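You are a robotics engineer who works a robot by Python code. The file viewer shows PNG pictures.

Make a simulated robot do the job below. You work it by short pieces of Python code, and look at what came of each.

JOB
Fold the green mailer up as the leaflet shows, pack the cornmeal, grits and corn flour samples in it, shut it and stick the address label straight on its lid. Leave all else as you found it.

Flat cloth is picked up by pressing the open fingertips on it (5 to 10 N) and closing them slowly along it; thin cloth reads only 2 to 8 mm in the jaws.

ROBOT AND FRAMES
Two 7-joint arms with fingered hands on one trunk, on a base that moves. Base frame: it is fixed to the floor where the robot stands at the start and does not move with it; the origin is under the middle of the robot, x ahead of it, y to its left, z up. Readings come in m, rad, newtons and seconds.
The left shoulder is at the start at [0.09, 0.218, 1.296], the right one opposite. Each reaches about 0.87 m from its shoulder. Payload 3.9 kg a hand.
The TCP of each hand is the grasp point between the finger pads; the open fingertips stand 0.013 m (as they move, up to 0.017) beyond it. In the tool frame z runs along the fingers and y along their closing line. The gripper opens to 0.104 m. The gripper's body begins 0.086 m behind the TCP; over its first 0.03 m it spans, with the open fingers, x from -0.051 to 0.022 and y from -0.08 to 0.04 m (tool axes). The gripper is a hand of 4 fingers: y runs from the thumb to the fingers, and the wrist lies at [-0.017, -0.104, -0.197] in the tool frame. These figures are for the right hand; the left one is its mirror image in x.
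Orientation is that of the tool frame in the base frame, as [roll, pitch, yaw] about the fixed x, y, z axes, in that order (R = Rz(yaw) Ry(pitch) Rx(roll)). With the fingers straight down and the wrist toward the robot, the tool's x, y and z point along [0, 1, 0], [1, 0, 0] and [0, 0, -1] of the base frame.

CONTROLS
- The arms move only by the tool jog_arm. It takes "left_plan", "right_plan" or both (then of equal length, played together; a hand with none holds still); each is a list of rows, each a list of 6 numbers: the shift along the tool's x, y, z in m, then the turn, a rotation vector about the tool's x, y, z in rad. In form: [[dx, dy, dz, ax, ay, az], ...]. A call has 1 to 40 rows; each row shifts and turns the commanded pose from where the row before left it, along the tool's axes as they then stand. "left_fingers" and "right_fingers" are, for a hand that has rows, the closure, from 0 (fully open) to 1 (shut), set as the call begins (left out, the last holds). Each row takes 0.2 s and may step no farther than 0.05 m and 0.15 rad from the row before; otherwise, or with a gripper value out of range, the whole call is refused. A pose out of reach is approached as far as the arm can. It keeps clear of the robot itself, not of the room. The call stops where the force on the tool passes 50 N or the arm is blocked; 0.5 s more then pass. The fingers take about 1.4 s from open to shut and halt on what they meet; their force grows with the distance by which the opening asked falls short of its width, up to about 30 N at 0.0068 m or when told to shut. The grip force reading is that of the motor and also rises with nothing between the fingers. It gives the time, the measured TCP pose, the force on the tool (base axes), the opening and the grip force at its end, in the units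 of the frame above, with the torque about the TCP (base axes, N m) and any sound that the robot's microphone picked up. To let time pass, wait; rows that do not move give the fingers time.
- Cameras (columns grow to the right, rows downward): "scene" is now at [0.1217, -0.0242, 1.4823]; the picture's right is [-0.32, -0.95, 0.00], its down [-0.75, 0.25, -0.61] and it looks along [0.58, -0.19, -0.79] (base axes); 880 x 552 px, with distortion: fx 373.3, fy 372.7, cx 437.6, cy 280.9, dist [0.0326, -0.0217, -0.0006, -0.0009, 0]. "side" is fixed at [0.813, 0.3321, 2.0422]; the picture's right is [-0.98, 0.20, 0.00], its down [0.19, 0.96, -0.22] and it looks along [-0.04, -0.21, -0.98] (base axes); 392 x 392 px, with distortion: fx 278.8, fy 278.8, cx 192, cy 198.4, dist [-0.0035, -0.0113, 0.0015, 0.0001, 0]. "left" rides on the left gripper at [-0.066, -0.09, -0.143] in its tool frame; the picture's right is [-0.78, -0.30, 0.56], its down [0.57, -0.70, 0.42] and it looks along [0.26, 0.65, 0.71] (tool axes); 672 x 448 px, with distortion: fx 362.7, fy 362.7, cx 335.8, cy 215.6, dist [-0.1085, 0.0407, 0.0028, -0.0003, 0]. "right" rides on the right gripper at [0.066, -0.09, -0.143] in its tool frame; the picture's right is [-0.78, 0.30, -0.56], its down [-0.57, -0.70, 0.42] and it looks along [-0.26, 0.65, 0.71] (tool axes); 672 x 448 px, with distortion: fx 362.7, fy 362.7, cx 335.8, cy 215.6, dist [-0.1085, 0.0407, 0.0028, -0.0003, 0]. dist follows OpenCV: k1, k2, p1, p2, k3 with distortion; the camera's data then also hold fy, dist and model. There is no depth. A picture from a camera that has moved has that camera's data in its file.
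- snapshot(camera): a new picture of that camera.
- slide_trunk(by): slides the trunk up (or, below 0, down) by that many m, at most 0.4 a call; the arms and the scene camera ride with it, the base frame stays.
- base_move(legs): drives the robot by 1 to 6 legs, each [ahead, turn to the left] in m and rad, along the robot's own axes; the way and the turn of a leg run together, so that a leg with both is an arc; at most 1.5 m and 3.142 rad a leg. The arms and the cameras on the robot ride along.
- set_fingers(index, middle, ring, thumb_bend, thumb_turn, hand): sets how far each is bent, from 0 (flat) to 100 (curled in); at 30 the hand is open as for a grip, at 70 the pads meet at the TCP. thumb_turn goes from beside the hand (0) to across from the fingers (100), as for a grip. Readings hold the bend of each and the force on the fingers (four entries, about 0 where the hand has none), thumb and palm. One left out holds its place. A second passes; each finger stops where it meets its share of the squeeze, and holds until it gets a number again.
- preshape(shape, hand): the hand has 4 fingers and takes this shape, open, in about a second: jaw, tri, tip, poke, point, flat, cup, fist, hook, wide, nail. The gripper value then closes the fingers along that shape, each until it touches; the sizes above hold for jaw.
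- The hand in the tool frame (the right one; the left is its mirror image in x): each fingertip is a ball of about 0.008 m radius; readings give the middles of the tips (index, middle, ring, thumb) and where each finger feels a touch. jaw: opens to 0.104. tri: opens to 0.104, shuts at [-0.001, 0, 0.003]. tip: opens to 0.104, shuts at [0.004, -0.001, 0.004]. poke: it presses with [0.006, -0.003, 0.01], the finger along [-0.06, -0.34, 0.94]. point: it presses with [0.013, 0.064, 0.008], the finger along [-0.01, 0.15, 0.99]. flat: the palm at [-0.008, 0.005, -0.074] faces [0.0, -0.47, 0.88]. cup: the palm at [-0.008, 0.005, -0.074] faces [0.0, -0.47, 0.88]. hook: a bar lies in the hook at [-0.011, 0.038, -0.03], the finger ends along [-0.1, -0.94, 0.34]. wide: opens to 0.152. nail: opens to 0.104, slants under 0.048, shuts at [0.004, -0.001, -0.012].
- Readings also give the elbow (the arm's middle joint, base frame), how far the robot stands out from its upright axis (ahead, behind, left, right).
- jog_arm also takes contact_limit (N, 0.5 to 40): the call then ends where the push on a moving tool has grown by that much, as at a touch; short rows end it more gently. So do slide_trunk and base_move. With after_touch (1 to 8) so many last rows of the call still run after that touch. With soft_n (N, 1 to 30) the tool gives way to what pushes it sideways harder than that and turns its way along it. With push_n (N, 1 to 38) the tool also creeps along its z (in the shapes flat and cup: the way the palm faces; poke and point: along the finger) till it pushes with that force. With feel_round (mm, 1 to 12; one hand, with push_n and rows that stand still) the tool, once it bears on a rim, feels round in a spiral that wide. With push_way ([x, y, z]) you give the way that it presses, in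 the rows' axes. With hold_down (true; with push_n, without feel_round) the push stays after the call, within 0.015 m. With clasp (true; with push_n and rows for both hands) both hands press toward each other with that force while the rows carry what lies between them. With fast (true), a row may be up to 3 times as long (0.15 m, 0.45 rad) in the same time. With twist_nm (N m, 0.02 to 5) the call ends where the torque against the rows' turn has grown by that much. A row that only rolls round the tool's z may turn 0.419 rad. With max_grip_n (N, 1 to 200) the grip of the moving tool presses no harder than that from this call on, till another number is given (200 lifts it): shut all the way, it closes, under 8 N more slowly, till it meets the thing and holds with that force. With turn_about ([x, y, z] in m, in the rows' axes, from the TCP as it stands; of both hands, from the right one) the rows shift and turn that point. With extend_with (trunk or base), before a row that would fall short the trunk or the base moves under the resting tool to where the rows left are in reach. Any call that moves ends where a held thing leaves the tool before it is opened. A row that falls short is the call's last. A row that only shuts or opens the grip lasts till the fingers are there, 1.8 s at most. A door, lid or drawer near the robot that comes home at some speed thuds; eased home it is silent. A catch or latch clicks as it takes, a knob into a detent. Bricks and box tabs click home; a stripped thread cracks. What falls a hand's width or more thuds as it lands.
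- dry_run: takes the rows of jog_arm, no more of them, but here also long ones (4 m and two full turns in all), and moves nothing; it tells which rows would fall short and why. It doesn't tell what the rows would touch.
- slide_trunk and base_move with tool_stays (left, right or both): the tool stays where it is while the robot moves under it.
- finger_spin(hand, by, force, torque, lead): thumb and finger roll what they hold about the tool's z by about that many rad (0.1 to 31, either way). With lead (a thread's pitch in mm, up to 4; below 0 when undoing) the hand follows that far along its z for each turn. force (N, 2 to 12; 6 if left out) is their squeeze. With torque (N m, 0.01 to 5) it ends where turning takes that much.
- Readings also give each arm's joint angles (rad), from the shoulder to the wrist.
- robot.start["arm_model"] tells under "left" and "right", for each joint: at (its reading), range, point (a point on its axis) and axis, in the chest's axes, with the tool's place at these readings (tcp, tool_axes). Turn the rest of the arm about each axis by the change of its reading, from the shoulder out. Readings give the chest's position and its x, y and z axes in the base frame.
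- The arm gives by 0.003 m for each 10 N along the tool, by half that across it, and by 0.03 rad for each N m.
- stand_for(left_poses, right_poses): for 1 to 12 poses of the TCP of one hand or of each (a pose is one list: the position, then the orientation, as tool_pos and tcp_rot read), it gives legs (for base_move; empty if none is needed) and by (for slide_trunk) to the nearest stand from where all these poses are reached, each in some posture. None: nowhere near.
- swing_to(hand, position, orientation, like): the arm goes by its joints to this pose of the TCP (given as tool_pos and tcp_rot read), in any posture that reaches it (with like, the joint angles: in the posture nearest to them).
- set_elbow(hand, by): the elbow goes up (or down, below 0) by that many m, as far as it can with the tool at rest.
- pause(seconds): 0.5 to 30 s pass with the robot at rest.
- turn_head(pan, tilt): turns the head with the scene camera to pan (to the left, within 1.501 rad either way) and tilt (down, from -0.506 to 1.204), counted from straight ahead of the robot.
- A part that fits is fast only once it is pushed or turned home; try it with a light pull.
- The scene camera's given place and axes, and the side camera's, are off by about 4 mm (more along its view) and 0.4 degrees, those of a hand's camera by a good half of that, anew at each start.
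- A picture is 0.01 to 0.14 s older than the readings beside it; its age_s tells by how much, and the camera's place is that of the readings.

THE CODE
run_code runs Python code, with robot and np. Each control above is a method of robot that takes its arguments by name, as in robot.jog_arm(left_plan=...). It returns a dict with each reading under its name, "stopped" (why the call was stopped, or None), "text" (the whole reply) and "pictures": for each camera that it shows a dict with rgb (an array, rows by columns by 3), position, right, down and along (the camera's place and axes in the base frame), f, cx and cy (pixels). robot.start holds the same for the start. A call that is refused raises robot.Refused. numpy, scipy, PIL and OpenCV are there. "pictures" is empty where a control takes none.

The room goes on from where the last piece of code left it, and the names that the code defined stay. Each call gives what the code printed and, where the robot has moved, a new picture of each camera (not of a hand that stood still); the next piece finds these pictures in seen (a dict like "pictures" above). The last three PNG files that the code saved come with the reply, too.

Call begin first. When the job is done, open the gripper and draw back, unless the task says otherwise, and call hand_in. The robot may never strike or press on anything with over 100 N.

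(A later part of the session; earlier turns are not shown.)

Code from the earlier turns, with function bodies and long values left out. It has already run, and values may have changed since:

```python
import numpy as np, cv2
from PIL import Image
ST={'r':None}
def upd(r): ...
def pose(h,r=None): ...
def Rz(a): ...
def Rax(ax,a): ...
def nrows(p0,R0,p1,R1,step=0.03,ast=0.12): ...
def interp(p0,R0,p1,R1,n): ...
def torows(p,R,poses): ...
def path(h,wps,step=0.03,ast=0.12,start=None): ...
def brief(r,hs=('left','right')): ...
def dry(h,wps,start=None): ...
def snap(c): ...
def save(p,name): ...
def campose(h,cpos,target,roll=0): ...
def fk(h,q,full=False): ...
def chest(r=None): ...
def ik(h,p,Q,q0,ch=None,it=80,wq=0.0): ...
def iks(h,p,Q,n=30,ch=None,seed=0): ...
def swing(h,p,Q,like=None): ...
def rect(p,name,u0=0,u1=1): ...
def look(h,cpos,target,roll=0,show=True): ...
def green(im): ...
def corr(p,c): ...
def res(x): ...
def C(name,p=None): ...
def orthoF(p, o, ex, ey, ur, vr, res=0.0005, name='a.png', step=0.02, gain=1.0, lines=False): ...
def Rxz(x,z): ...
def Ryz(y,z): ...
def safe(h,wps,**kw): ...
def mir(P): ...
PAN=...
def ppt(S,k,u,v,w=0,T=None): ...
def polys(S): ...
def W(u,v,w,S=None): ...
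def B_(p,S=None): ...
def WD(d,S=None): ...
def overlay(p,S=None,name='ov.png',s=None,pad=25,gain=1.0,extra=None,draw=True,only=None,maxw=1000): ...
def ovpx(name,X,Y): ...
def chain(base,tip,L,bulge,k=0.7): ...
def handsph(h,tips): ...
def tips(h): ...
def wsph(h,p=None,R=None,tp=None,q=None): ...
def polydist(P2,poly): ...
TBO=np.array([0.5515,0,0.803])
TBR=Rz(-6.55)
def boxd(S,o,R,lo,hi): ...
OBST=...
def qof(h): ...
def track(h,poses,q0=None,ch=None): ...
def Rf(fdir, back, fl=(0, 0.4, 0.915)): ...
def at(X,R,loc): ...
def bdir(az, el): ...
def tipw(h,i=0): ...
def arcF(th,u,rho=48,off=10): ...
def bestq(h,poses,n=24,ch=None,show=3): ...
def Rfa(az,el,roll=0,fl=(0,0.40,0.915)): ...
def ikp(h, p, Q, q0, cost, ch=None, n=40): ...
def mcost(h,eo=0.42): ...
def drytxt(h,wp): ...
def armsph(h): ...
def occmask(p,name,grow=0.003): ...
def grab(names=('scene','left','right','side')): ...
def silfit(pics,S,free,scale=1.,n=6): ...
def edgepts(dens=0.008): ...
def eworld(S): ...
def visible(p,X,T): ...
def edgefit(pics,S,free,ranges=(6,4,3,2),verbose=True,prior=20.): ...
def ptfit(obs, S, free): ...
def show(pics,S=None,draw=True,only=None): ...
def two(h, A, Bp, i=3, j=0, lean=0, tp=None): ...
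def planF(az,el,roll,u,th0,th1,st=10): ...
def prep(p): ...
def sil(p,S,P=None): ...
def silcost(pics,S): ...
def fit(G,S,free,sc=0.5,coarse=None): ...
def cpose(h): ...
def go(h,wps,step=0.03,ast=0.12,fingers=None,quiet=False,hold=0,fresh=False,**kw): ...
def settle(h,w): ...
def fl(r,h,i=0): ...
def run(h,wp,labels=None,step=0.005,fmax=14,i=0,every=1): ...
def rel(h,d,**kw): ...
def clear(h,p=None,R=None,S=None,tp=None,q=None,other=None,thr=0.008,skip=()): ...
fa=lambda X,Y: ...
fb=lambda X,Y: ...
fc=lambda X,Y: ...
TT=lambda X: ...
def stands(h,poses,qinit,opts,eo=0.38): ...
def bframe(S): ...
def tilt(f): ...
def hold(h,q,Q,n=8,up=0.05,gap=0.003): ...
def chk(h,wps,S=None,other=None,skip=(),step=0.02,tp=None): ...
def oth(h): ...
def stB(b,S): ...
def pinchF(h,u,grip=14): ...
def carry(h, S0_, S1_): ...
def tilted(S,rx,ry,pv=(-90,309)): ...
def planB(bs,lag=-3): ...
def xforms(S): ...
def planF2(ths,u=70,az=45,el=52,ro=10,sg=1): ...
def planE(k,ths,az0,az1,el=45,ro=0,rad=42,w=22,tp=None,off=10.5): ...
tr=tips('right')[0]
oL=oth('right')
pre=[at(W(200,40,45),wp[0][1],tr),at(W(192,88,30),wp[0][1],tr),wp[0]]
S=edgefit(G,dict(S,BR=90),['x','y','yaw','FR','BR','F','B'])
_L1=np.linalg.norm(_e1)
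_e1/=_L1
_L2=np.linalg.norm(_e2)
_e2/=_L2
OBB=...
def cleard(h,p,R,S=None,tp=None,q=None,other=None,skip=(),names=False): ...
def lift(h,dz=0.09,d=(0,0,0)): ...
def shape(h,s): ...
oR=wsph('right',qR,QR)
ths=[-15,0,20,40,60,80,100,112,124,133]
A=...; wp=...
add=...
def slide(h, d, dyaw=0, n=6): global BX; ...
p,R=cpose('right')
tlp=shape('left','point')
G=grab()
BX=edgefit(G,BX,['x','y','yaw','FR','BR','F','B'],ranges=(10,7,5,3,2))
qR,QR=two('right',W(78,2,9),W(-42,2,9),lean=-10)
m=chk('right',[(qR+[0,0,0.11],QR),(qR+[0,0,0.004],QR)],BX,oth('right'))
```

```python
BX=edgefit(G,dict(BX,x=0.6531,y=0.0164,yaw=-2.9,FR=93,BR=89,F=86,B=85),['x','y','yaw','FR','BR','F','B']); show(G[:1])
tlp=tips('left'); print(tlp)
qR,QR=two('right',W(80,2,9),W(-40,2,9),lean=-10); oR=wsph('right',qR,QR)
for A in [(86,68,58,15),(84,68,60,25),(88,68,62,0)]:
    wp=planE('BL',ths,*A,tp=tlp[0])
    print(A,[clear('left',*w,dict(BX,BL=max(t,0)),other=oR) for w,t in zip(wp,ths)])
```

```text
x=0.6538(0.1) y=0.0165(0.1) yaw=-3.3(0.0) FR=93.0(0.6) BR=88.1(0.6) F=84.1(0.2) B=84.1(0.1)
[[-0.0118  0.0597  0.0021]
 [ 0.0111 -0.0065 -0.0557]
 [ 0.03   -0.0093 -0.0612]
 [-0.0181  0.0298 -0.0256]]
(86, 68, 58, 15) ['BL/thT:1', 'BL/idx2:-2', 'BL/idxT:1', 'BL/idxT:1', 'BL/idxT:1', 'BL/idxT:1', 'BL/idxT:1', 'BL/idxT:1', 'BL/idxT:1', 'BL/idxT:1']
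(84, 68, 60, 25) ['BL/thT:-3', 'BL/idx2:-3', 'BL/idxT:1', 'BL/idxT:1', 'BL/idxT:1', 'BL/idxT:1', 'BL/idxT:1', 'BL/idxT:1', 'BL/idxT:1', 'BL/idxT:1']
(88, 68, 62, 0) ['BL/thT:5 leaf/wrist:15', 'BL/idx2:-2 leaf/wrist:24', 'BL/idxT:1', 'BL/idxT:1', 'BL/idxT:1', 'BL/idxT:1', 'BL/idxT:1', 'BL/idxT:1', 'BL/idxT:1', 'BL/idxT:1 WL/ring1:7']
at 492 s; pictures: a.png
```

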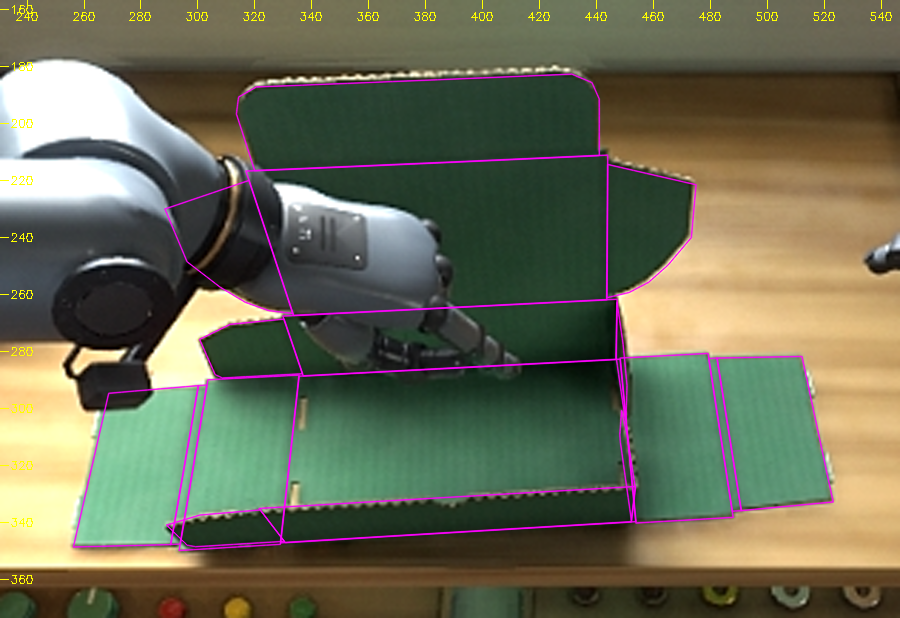

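```python
BX.update(F=85.,B=85.)
tl0=tlp[0]; A=(35,85,48,10); wp=planE('FL',ths,*A,tp=tl0)
pre=[at(W(-120,-60,130),Rfa(-60,58,-10),tl0),at(W(-160,-105,70),wp[0][1],tl0),wp[0]]
m=chk('left',pre,BX,oth('left'))
if m['ok']:
    go('left',pre,quiet=True,step=0.02); settle('left',wp[0])
    m=chk('right',[(qR+[0,0,0.11],QR),(qR+[0,0,0.004],QR)],BX,oth('right'))
    if m['ok']:
        hold('right',qR,QR,n=12,up=0.11)
        print(drytxt('left',wp))
        run('left',wp[1:],ths[1:],fmax=8,every=2)
        run('left',planE('FL',[110,88],*A,tp=tl0)+[at(W(-195,-20,45),wp[-1][1],tl0)],step=0.008,every=3)
        G=grab(); S=edgefit(G,dict(BX,FL=92),['x','y','yaw','FL','F','B']); show(G[:2],S,only=['base','L','F','B','FL','BL'])
```

```text
chk left  | every row is in reach
chk right base/thT:3 table/thT:6 | every row is in reach
hold None [-0.6, -1.0, 10.8] [4.8, 0.1, 0.1, 0.1, 6.9, 0.0] tips [[-41.3, 3.4, 6.5], [23.8, 11.5, 57.3], [27.8, 28.3, 68.4], [78.5, 3.4, 8.3]]
every row is in reach
0  tip [-154.6  -77.7   18.3] F [0.8 0.4 0.3] ff [0.0, 0.0, 0.1, 0.0, 0.0, 0.0] touch None
40  tip [-150.3  -46.    24.9] F [-0.6 -0.5 -0.4] ff [1.0, 0.0, 0.0, 0.0, 0.1, 0.0] touch [[-0.0085, 0.07, 0.0056], None, None, None]
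80  tip [-129.2  -27.8   29.1] F [-1.2 -0.7  0.3] ff [0.8, 0.0, 0.1, 0.0, 0.0, 0.0] touch [[-0.0178, 0.0699, 0.0048], None, None, None]
112  tip [-107.2  -24.4   27.9] F [-0.7  0.4  0.4] ff [0.8, 0.0, 0.0, 0.0, 0.0, 0.0] touch [[-0.0178, 0.0695, 0.0053], None, None, None]
133  tip [-91.4 -29.4  25.3] F [-1.6  0.2 -0.2] ff [1.0, 0.1, 0.0, 0.1, 0.0, 0.0] touch [[-0.0183, 0.0692, 0.0059], None, None, None]
0  tip [-107.6  -24.3   27.5] F [-0.   0.2 -0.6] ff [0.3, 0.1, 0.0, 0.0, 0.0, 0.1] touch [[-0.0184, 0.07, 0.0066], None, None, None]
2  tip [-194.   -20.9   49.6] F [ 0.  -0.6  0.3] ff [0.1, 0.0, 0.0, 0.0, 0.0, 0.0] touch None
x=0.6539(0.1) y=0.0169(0.2) yaw=-3.1(0.0) FL=90.3(0.6) F=85.4(0.1) B=84.0(0.1)
at 526 s; pictures: scene, right, left, side, a.png, b.png
```

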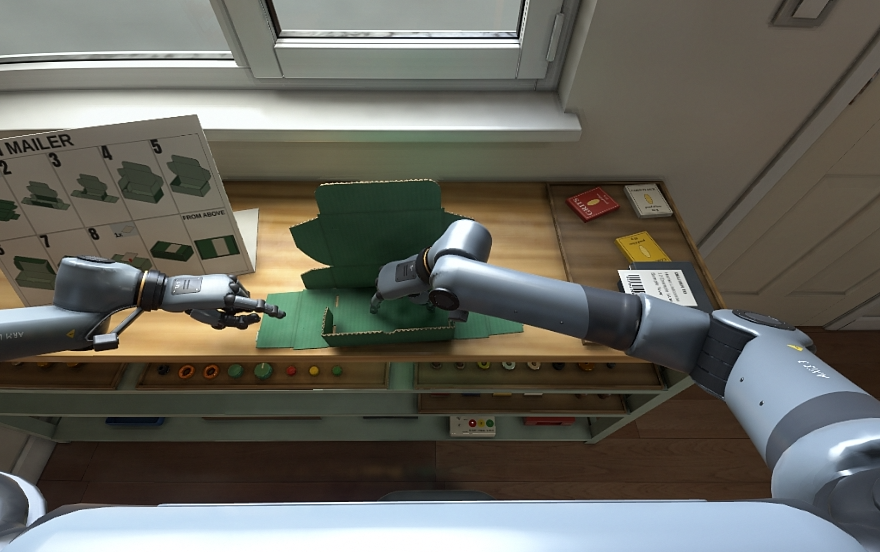

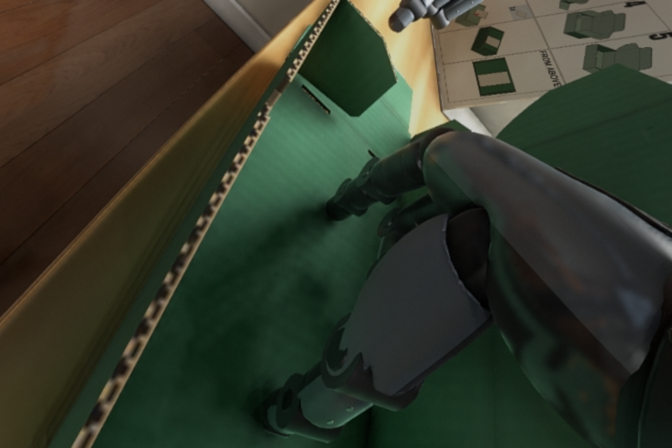

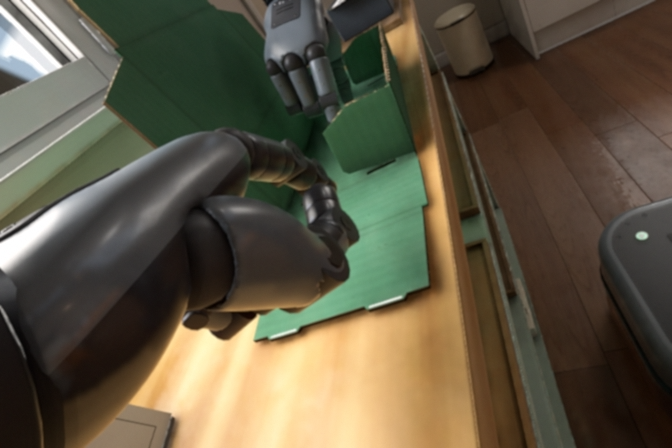

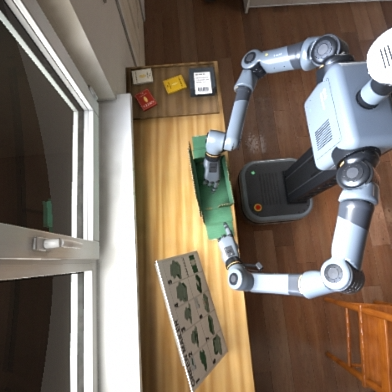

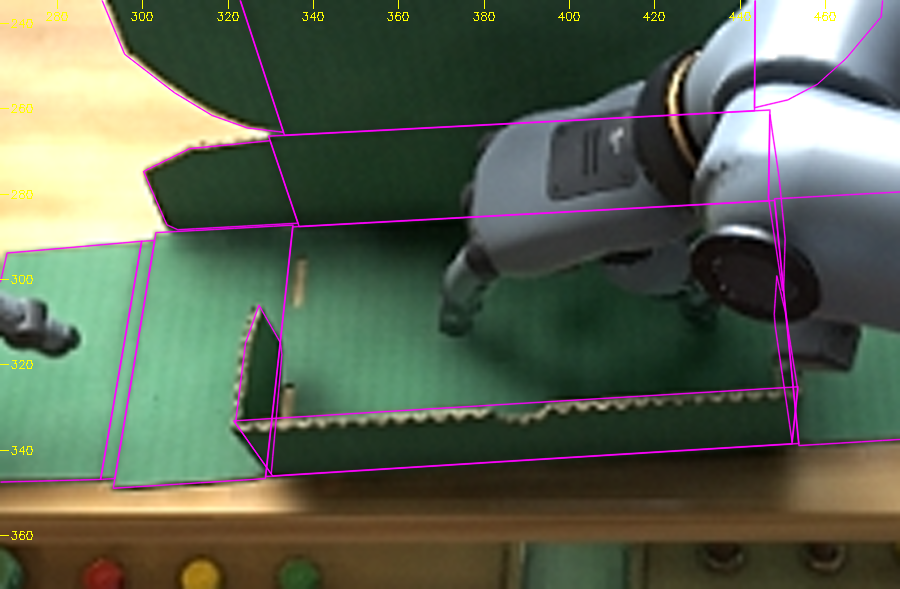

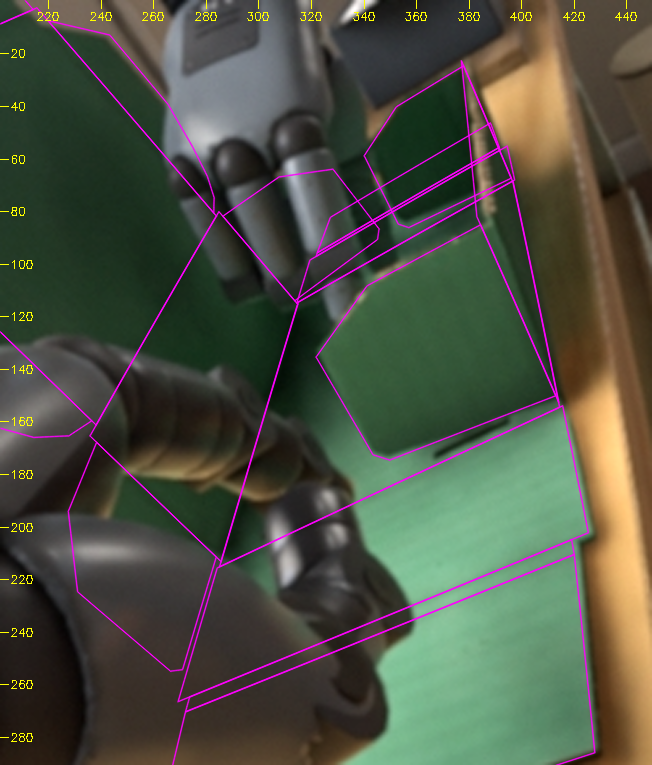

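```python
BX.update(FL=90.)
def toprow(p,cols,y0,y1):
    g=p['rgb'][y0:y1,cols[0]:cols[1]].astype(float).mean(1); s=g[:,1]-g[:,0]; d=np.diff(s); i=d.argmax(); w=np.clip(d[max(0,i-2):i+3],0,None); return y0+max(0,i-2)+(w*np.arange(len(w))).sum()/w.sum()
for i in range(3):
    p=snap('scene'); pr=snap('right'); print(ST['r']['t'],toprow(p,(370,390),170,200))
    if i==0: A0=pr['rgb'].copy()
    if i<2: upd(robot.pause(seconds=30))
Image.fromarray(np.hstack([A0[:,40:360],pr['rgb'][:,40:360],np.clip(np.abs(A0.astype(int)-pr['rgb'])*3,0,255).astype(np.uint8)[:,40:360]])).save('a.png')
```

```text
525.8 182.07916666666668
558.8 182.04525862068965
589.1 181.96344086021506
at 589 s; pictures: scene, side, a.png
```

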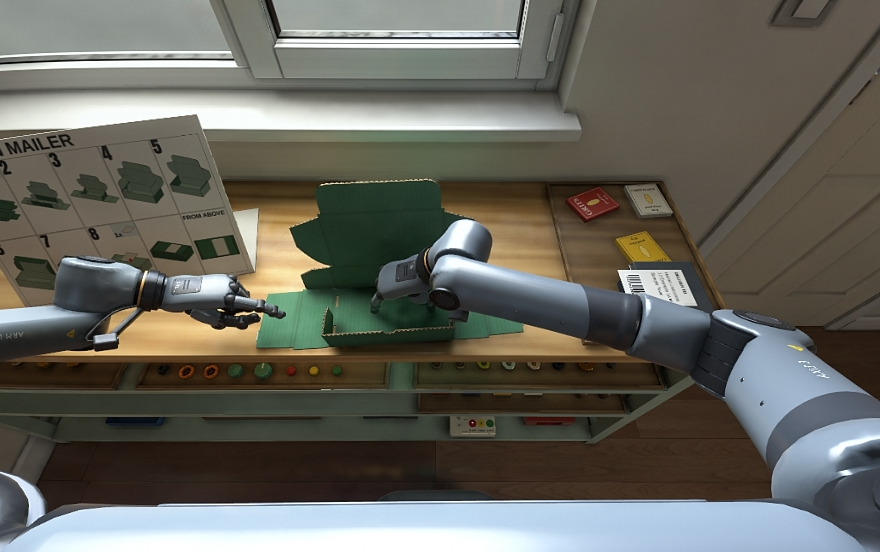

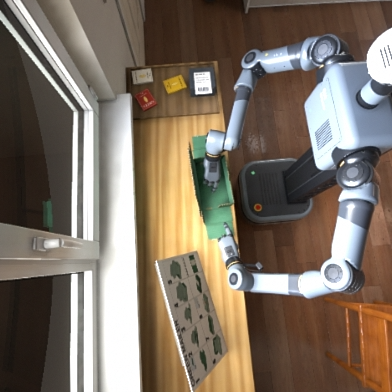

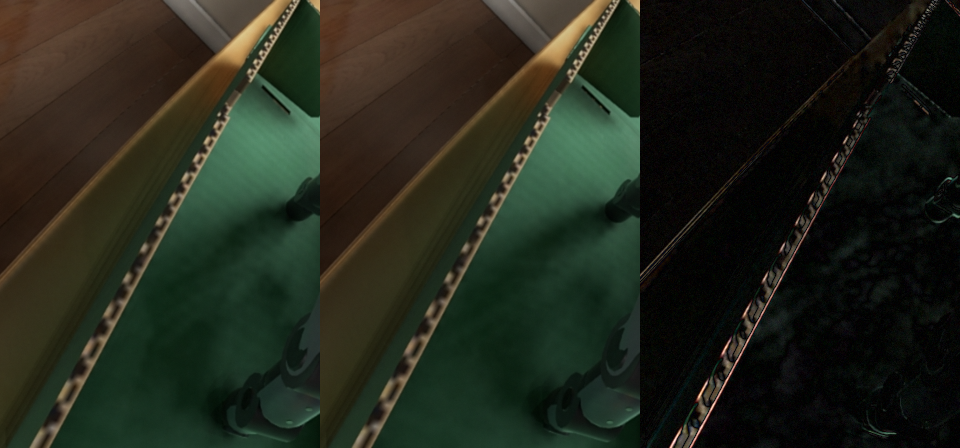

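```python
BX.update(x=0.6539,y=0.0169,yaw=-3.1,F=83.,B=83.5)
tl0=tips('left')[0]; A=(86,68,52,12); ths=[-9,0,20,40,60,80,100,112,124,134]; wp=planE('BL',ths,*A,tp=tl0,rad=45)
pre=[at(W(-200,40,50),wp[0][1],tl0),at(W(-190,84,30),wp[0][1],tl0),wp[0]]
m=chk('left',pre,BX,oth('left'))
if m['ok'] and m['leaf'][0]>0.012:
    go('left',pre,quiet=True,step=0.012); settle('left',wp[0])
    run('left',wp[1:],ths[1:],fmax=8,every=2)
    run('left',planE('BL',[110,88],*A,tp=tl0,rad=45)+[at(W(-195,10,55),wp[-1][1],tl0)],step=0.008,every=3)
    G=grab(); S=edgefit(G,dict(BX,BL=92),['x','y','yaw','FL','BL','F','B']); show(G[:2],S,only=['base','L','F','B','FL','BL'])
```

```text
chk left BL/idx2:5 leaf/ring2:6 | every row is in reach
at 592 s; pictures: scene, side
```

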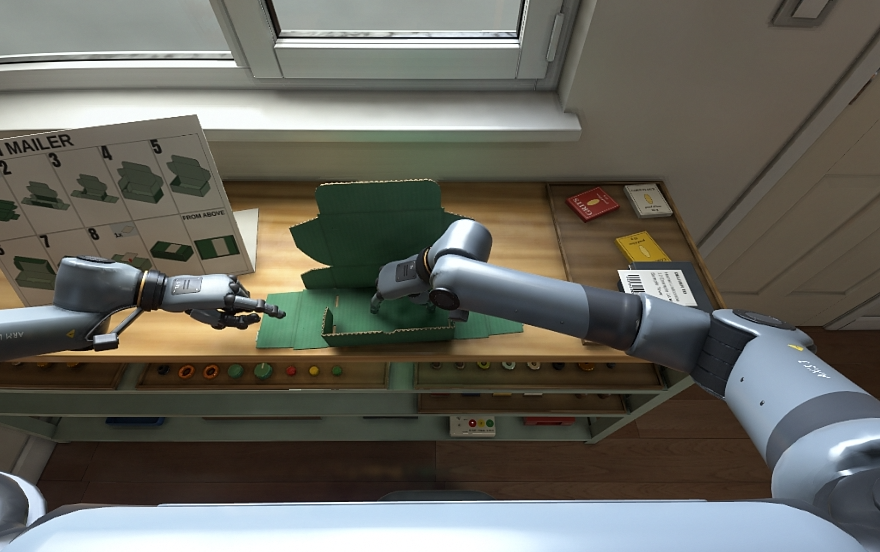

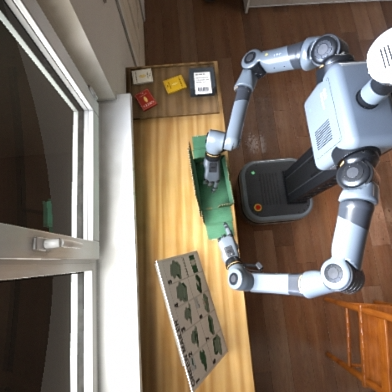

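```python
pre=[at(W(-178,40,72),wp[0][1],tl0),at(W(-172,86,70),wp[0][1],tl0),wp[0]]
m=chk('left',pre,BX,oth('left'))
if m['ok'] and m['leaf'][0]>0.012:
    go('left',pre,quiet=True,step=0.010); settle('left',wp[0])
    run('left',wp[1:],ths[1:],fmax=8,every=2)
    run('left',planE('BL',[110,88],*A,tp=tl0,rad=45)+[at(W(-195,10,55),wp[-1][1],tl0)],step=0.008,every=3)
    G=grab(); S=edgefit(G,dict(BX,BL=92),['x','y','yaw','FL','BL','F','B']); show(G[:2],S,only=['base','L','F','B','FL','BL'])
```

```text
chk left BL/idx2:5 leaf/palm:18 | every row is in reach
0  tip [-156.7   78.6   20.2] F [ 0.1 -0.4  0.7] ff [0.2, 0.0, 0.0, 0.1, 0.0, 0.0] touch None
40  tip [-152.    48.3   23.5] F [-0.6  0.7  0.7] ff [1.3, 0.0, 0.0, 0.0, 0.0, 0.0] touch [[-0.0181, 0.0679, 0.0041], None, None, None]
80  tip [-128.3   23.6   28. ] F [-1.3  0.  -0.2] ff [0.9, 0.1, 0.1, 0.0, 0.1, 0.1] touch [[-0.0181, 0.0695, 0.0065], None, None, None]
112  tip [-103.    20.2   26.1] F [-1.  -0.7  0.2] ff [0.9, 0.1, 0.0, 0.1, 0.0, 0.0] touch [[-0.0184, 0.0688, 0.0057], None, None, None]
134  tip [-86.5  27.   26.4] F [-2.4 -0.   0.3] ff [1.2, 0.0, 0.1, 0.1, 0.1, 0.1] touch [[-0.0086, 0.0704, 0.0053], None, None, None]
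0  tip [-104.5   21.8   27.6] F [-0.6 -0.9  0.6] ff [0.3, 0.1, 0.0, 0.0, 0.1, 0.0] touch None
2  tip [-194.3    9.1   54.6] F [ 0.3 -0.4 -0.5] ff [0.0, 0.0, 0.0, 0.0, 0.0, 0.0] touch None
x=0.6540(0.1) y=0.0163(0.2) yaw=-3.1(0.0) FL=89.7(0.6) BL=91.4(0.4) F=82.7(0.1) B=83.5(0.1)
at 619 s; pictures: scene, left, side, a.png, b.png
```

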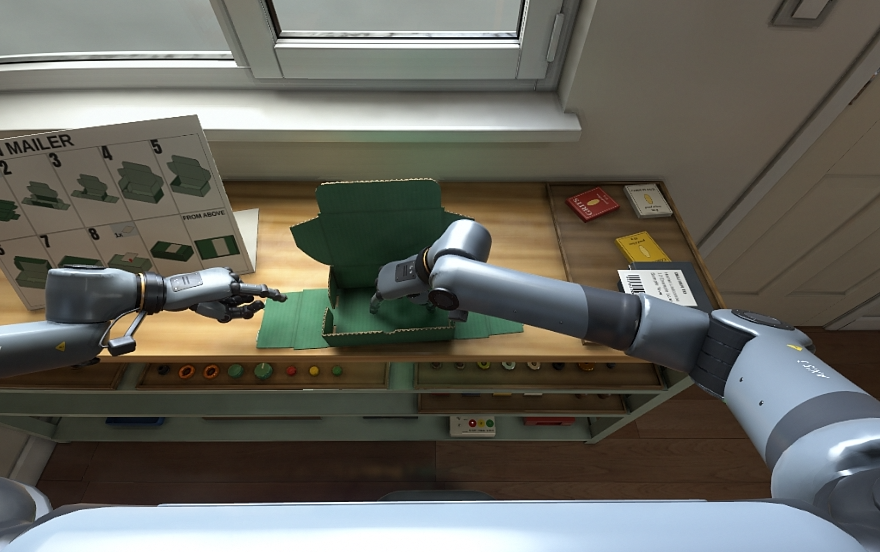

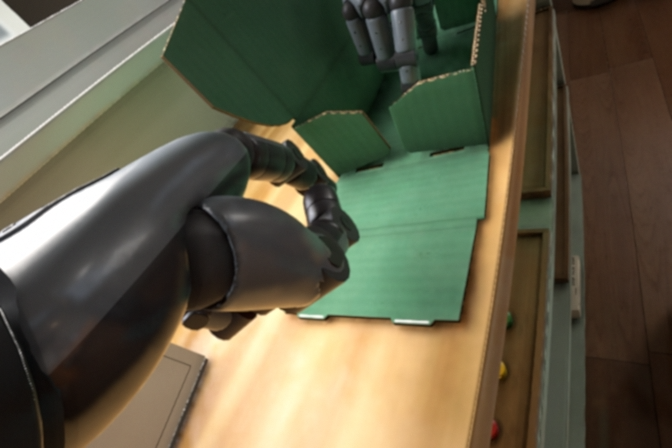

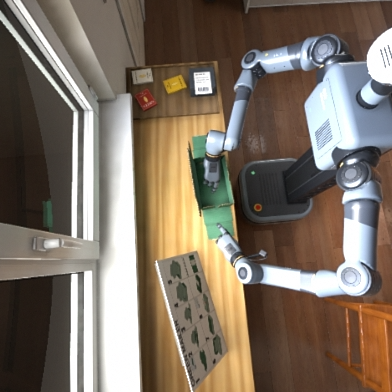

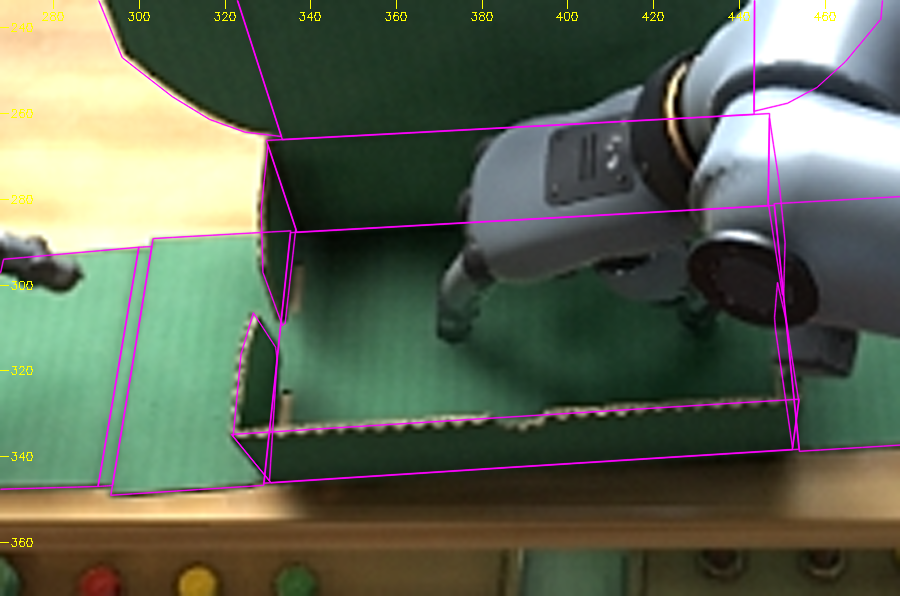

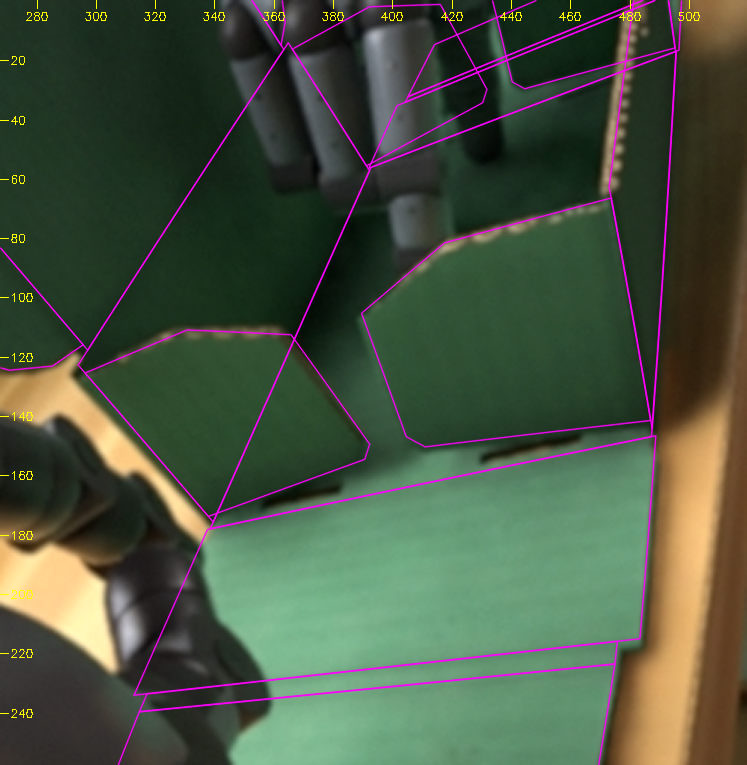

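```python
BX.update(S); print(BX); brief(ST['r'])
TT=lambda X:(np.array(X)-TBO)@TBR
print('table coords of flap corners',TT(W(-246,-58,0)),TT(W(246,-58,0)),TT(W(0,0,0)))
ST2=dict(BX,yaw=-6.55); o_=TBO+TBR@np.array([0.040,0.0,0]); ST2['x'],ST2['y']=o_[0],o_[1]+0.0; print(ST2)
def arcS(k,th,S,v=-50,rho=52,off=10):
    su=1 if k=='R' else -1; return ppt(dict(S,**{k:th}),k,su*(115+rho),v,-off)
BX0=dict(BX); BX=ST2
qR2,QR2=two('right',W(78,8,9),W(-42,8,9),lean=-8); oR=wsph('right',qR2,QR2); tl0=tips('left')[0]
def planS(k,ths,az0,az1,el0,el1,ro,tp):
    su=1 if k=='R' else -1
    return [at(arcS(k,th,BX,v=-52+10*min(1,th/45),rho=55),Rfa(su*(az0+(az1-az0)*th/90),el0+(el1-el0)*th/90,su*ro),tp) for th in ths]
ths=[0,10,20,35,50,65,80,90]
c,Cc=chest()
for A in [(35,60,28,40,20),(45,65,30,42,20),(55,70,30,42,10)]:
    wp=planS('L',ths,*A,tl0); print(A,[clear('left',*w,dict(BX,L=t),other=oR) for w,t in zip(wp,ths)])
    stands('left',wp,[-0.2,0.7,-0.8,2.0,-0.3,-0.6,0.8],[(0,0),(-0.1,-0.07)])
BX=BX0
```

```text
{'x': 0.654001160191135, 'y': 0.016346220522223485, 'z': 0.8033, 'yaw': -3.0503637249064206, 'F': 82.69870732913994, 'B': 83.47885454485366, 'FR': 93.00015717032308, 'BR': 88.13152709840445, 'FL': 89.7235924766672, 'BL': 91.41876812196901}
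t 618.6 stopped: None
 left pos [0.6543, 0.2695, 0.8409] rot [2.901, 0.135, 0.495] F [-0.4, -0.3, -0.5] T [0.02, 0.03, -0.01] gap 0.0958 ff [0.0, 0.0, 0.0, 0.0, 0.0, 0.0]
 right pos [0.6617, -0.0013, 0.8147] rot [3.108, 0.176, 2.99] F [-0.9, -0.4, 12.6] T [0.06, 0.13, -0.02] gap 0.0866 ff [6.8, 0.1, 0.0, 0.0, 5.6, 0.0]
  | right_still pressing with: 12
  | right_touch: [[0.0152, 0.0557, 0.0111], -, -, [0.0048, -0.0644, 0.0088]]
  | left joints allow a turn about the tool's z of: [6.283, -0.524]
table coords of flap corners [0.0271 0.2699 0.0015] [ 0.0571 -0.2211  0.0015] [0.1    0.0279 0.0015]
{'x': np.float64(0.591238907556993), 'y': np.float64(-0.004562809022604245), 'z': 0.8033, 'yaw': -6.55, 'F': 82.69870732913994, 'B': 83.47885454485366, 'FR': 93.00015717032308, 'BR': 88.13152709840445, 'FL': 89.7235924766672, 'BL': 91.41876812196901}
(35, 60, 28, 40, 20) ['L/idx2:-9 Ls/idx2:-8 Li/idx2:-4 table/idxT:4', 'L/idx2:-7 Ls/idx2:-10 Li/idx2:-7 table/idxT:2', 'L/idx3:-5 Ls/idx2:-8 Li/idx2:-9 table/idxT:5', 'L/idx3:-2 Ls/idx2:-4 Li/idx2:-7', 'L/idx3:0 Ls/idx2:-0 Li/idx2:-0', 'L/idxT:0 Ls/idx3:2 Li/idx3:3', 'L/idxT:1 Ls/idxT:4 Li/idx3:6', 'FL/idxT:3 L/idxT:0 Ls/idxT:4 Li/idx3:8']
   left 0 0 [-0.62  1.07 -0.62  1.97  0.76  0.51  0.06] [-0.29  1.58 -0.8   2.18  0.56  0.35  0.46] margin 0.34 err 0.000 j4min 1.97
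   left -0.1 -0.07 [-0.56  0.6  -0.15  1.8  -0.78  0.43  1.45] [-0.26  1.19 -0.3   1.85 -0.81  0.58  1.87] margin 0.59 err 0.000 j4min 1.80
(45, 65, 30, 42, 20) ['L/idx3:-8 Ls/idx2:-8 Li/idx2:-5 table/idxT:4', 'L/idx3:-7 Ls/idx2:-10 Li/idx2:-8 table/idxT:2', 'L/idx3:-5 Ls/idx2:-8 Li/idx2:-9 table/idxT:5', 'L/idx3:-2 Ls/idx2:-4 Li/idx1:-8', 'L/idx3:0 Ls/idx2:0 Li/idx2:-0', 'L/idxT:0 Ls/idx3:2 Li/idx3:3', 'L/idxT:0 Ls/idxT:4 Li/idx3:6', 'FL/idxT:3 L/idxT:0 Ls/idxT:4 Li/idx3:7']
   left 0 0 [-0.4   1.29 -0.84  1.92  0.75  0.59  0.18] [-0.07  1.64 -1.    2.14  0.43  0.4   0.6 ] margin 0.38 err 0.000 j4min 1.92
   left -0.1 -0.07 [-0.47  0.83 -0.24  1.74 -0.61  0.52  1.42] [-0.14  1.3  -0.42  1.82 -0.7   0.62  1.8 ] margin 0.69 err 0.000 j4min 1.74
(55, 70, 30, 42, 10) ['L/idx3:-8 Ls/idx3:-8 Li/ring1:-7 table/idxT:4', 'L/idx3:-7 Ls/idx2:-10 Li/idx2:-8 table/ring1:2', 'L/idx3:-5 Ls/idx2:-8 Li/idx2:-9 table/ring1:2', 'L/idx3:-2 Ls/idx2:-4 Li/idx1:-8', 'L/idx3:0 Ls/idx2:0 Li/idx2:-0', 'L/idxT:0 Ls/idx3:2 Li/idx3:3', 'L/idxT:0 Ls/idx3:4 Li/idx3:6', 'FL/idxT:3 L/idxT:0 Ls/idxT:4 Li/idx3:7']
   left 0 0 [-0.35  1.21 -0.75  1.69  0.16  0.72  0.53] [-0.1   1.53 -0.88  1.95 -0.07  0.55  0.88] margin 0.57 err 0.000 j4min 1.69
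   left -0.1 -0.07 [-0.16  1.26 -0.7   1.7   0.07  0.63  0.83] [ 0.27  1.51 -0.95  1.8  -0.23  0.64  1.28] margin 0.71 err 0.000 j4min 1.70
at 619 s; pictures: none, as the robot has not moved
```

```python
p,R=cpose('left'); go('left',[(p+np.array([-0.04,0.04,0.05]),R)],quiet=True)
p,R=pose('right'); go('right',[(p+[0,0,0.008],R)],quiet=True,fresh=True); r=upd(robot.pause(seconds=0.5))
ST2=dict(BX,yaw=-6.55); o_=TBO+TBR@np.array([0.034,0.020,0]); ST2['x'],ST2['y']=o_[0],o_[1]
w0=two('right',W(60,-20,16),W(-60,-20,16),lean=6); w1=two('right',W(60,-52,16),W(-60,-52,16),lean=6); w2=two('right',W(60,-56.5,16,ST2),W(-60,-56.5,16,ST2),lean=6)
print(clear('right',*w1,BX),'|',clear('right',*w2,ST2))
m=chk('right',[w0,w1,w2],None,oth('right'))
if m['ok']:
    go('right',[w0],quiet=True,step=0.01,fresh=True); settle('right',w0)
    r=go('right',[w1,w2],step=0.006,quiet=True,contact_limit=5,hold=2); print(r['stopped'],fl(r,'right'))
    go('right',[two('right',W(60,-10,20,ST2),W(-60,-10,20,ST2),lean=-4)],quiet=True,step=0.01)
    G=grab(); BX=fit(G,ST2,['x','y','yaw','F','B'],sc=0.5,coarse=['x','y','yaw']); show(G[:1]); print(TT(W(-170,-65,0)),TT(W(170,-65,0)))
```

```text
base/thT:6 F/thT:4 | base/thT:6 F/thT:-0
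chk right  | every row is in reach
None tip [ -58.3 -122.9   19.3] F [-0.1 -0.   0.6] ff [0.1, 0.1, 0.0, 0.0, 0.3, 0.0] touch None
x=0.5851(0.1) y=0.0167(0.2) yaw=-6.5(0.0) F=86.0(0.1) B=83.5(0.1)
[-0.0336  0.1904  0.0015] [-0.0335 -0.1496  0.0015]
at 633 s; pictures: scene, right, left, side, a.png
```

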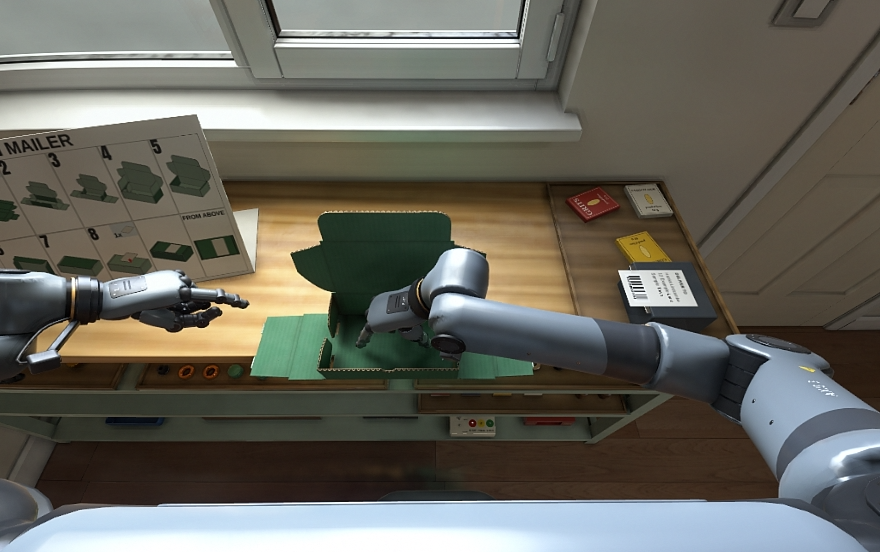

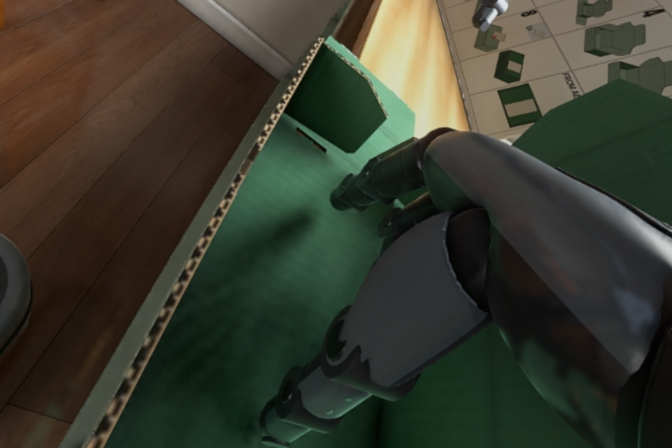

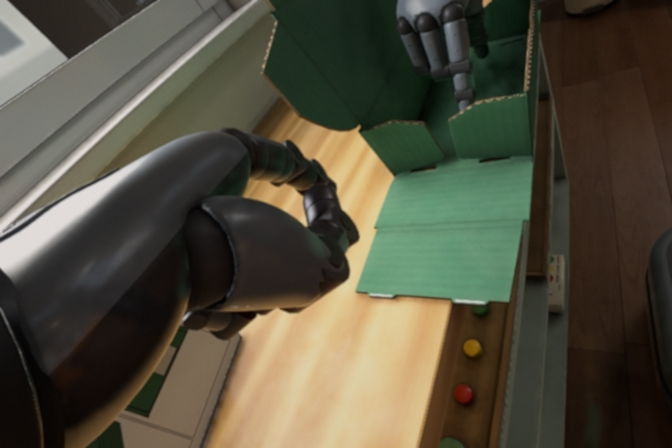

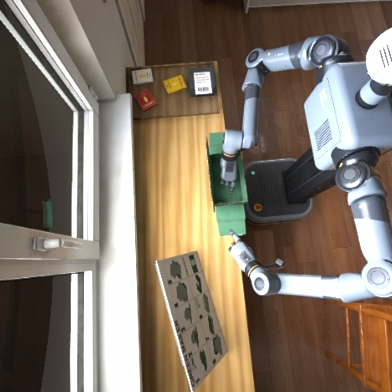

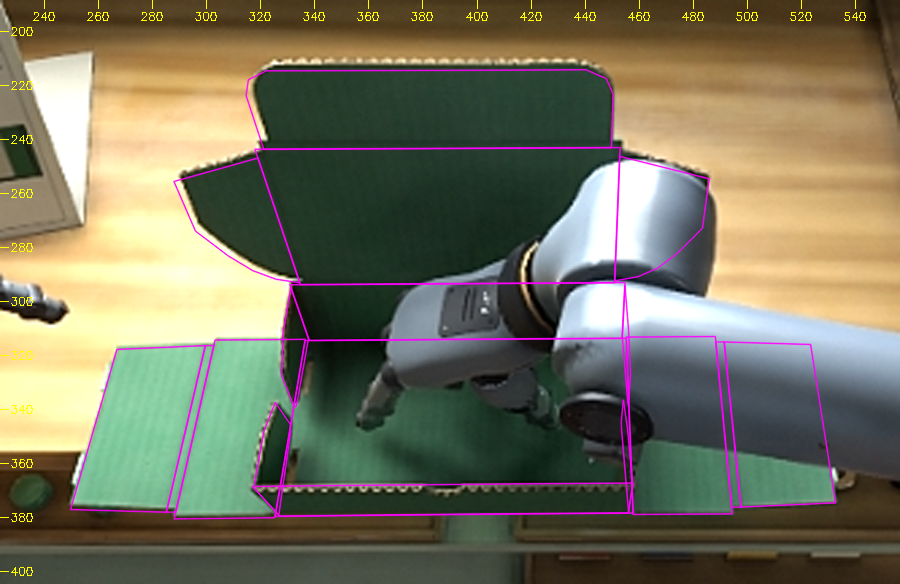

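```python
BX.update(F=83.,B=82.5)
qR2,QR2=two('right',W(68,10,9),W(-52,10,9),lean=-4)
hold('right',qR2,QR2,n=18,up=0.012)
tl0=tips('left')[0]; oR=oth('left')
def planS(k,ths,az0,az1,el0,el1,ro,tp):
    su=1 if k=='R' else -1
    return [at(arcS(k,th,BX,v=-49+14*min(1,th/50),rho=52,off=10.5),Rfa(su*(az0+(az1-az0)*th/90),el0+(el1-el0)*th/90,su*ro),tp) for th in ths]
ths=[-8,0,10,20,35,50,65,80,90]; A=(45,68,16,38,20)
wp=planS('L',ths,*A,tl0)
for w,t in zip(wp,ths): print(t,clear('left',*w,dict(BX,L=max(t,0)),other=oR))
pre=[at(W(-215,-110,70),Rfa(-55,40,-20),tl0),at(W(-195,-95,-5),Rfa(-48,22,-20),tl0),at(W(-180,-72,-20),wp[0][1],tl0),wp[0]]
m=chk('left',pre,BX,oR); print(drytxt('left',pre+wp))
```

```text
hold None [-0.7, -1.9, 18.7] [5.0, 0.0, 0.0, 0.1, 13.0, 0.0] tips [[-53.8, 10.9, 5.7], [11.5, 24.9, 55.2], [15.7, 42.8, 64.4], [66.3, 11.8, 6.6]]
-8 L/idx2:-2 Ls/idx2:-0 Li/idx2:-0
0 L/idx2:-8 Ls/idx2:-8 Li/idx2:-7
10 L/idx2:-6 Ls/idx2:-7 Li/idx2:-8 table/idxT:7
20 L/idx2:-3 Ls/idx2:-4 Li/idx2:-7 table/idxT:7
35 L/idx3:-0 Ls/idx2:-1 Li/idx1:-1
50 L/idxT:1 Ls/idx3:2 Li/idx2:3
65 L/idxT:1 Ls/idx3:4 Li/idx3:6
80 L/idxT:1 Ls/idx3:6
90 FL/idxT:4 L/idxT:1 Ls/idxT:6
chk left L/idx2:-2 Ls/idx2:-0 Li/idx2:-0 | every row is in reach
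every row is in reach
at 638 s; pictures: scene, right, side
```

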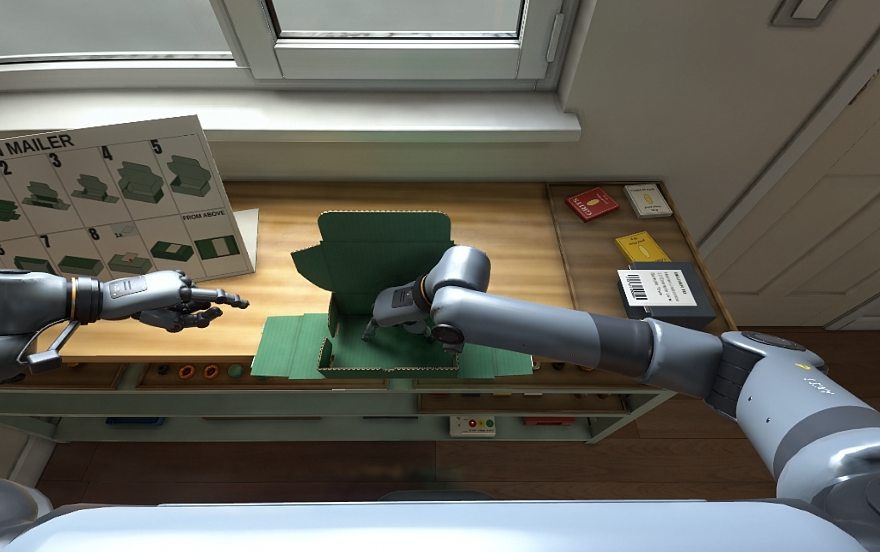

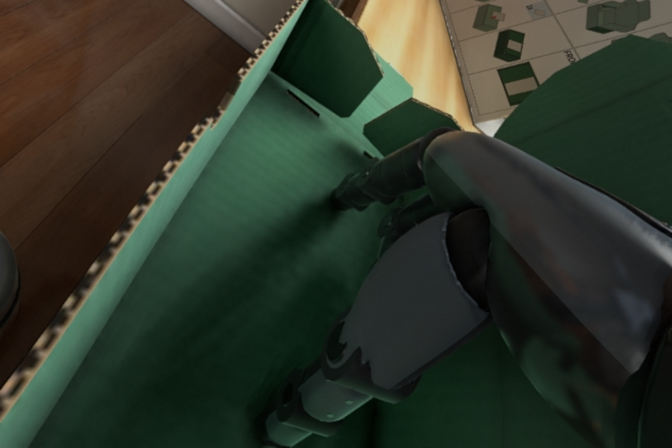

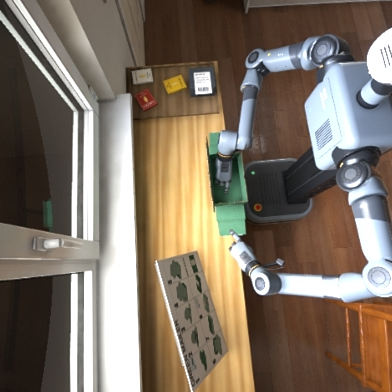

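```python
pre[-1]=(wp[0][0]+[0,0,-0.004],wp[0][1])
go('left',pre[:3],quiet=True,step=0.015); settle('left',pre[2]); r=go('left',pre[3:],quiet=True,step=0.006,contact_limit=4); print(r['stopped'],fl(r,'left'))
ok=run('left',wp[1:],ths[1:],fmax=10)
G=grab(); S=edgefit(G,dict(BX,L=88),['x','y','yaw','L','Ls','Li']); show(G,S)
```

```text
None tip [-162.9  -52.2  -22.1] F [0.4 0.6 0.3] ff [0.0, 0.1, 0.0, 0.0, 0.1, 0.1] touch None
0  tip [-166.2  -50.2  -11.2] F [-0.3 -0.2 -0.7] ff [1.1, 0.0, 0.0, 0.0, 0.0, 0.0] touch [[-0.0177, 0.064, -0.026], None, None, None]
10  tip [-167.8  -46.2   -1.3] F [-0.6 -0.6 -2.1] ff [2.0, 0.0, 0.0, 0.1, 0.0, 0.1] touch [[-0.0159, 0.0649, -0.0273], None, None, None]
20  tip [-166.4  -45.4    6.5] F [-0.7 -0.4 -1.5] ff [1.7, 0.1, 0.1, 0.0, 0.1, 0.1] touch [[-0.0184, 0.0621, -0.0345], None, None, None]
35  tip [-163.6  -39.2   18.4] F [-1.4 -1.  -2.4] ff [1.9, 0.0, 0.0, 0.1, 0.0, 0.1] touch [[-0.0188, 0.0661, -0.0166], None, None, None]
50  tip [-155.9  -36.5   31. ] F [-1.  -0.  -2.6] ff [2.1, 0.0, 0.0, 0.1, 0.0, 0.0] touch [[-0.0186, 0.0694, -0.0021], None, None, None]
65  tip [-146.6  -37.    41.3] F [-2.5 -0.5  0.2] ff [2.2, 0.0, 0.1, 0.0, 0.1, 0.0] touch [[-0.0189, 0.0699, 0.0061], None, None, None]
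80  tip [-134.3  -35.4   46.7] F [-1.3  0.7 -1.5] ff [1.6, 0.1, 0.1, 0.0, 0.1, 0.1] touch [[-0.0176, 0.069, 0.0061], None, None, None]
90  tip [-125.8  -36.6   50.7] F [-1.2  0.4  1.2] ff [2.4, 0.0, 0.0, 0.0, 0.2, 0.0] touch [[-0.0183, 0.0695, 0.0066], None, None, None]
x=0.5871(0.1) y=0.0156(0.2) yaw=-7.2(0.0) L=85.3(0.6) Ls=2.0(8.9) Li=8.6(9.1)
at 656 s; pictures: scene, right, left, side, a.png, b.png, c.png
```

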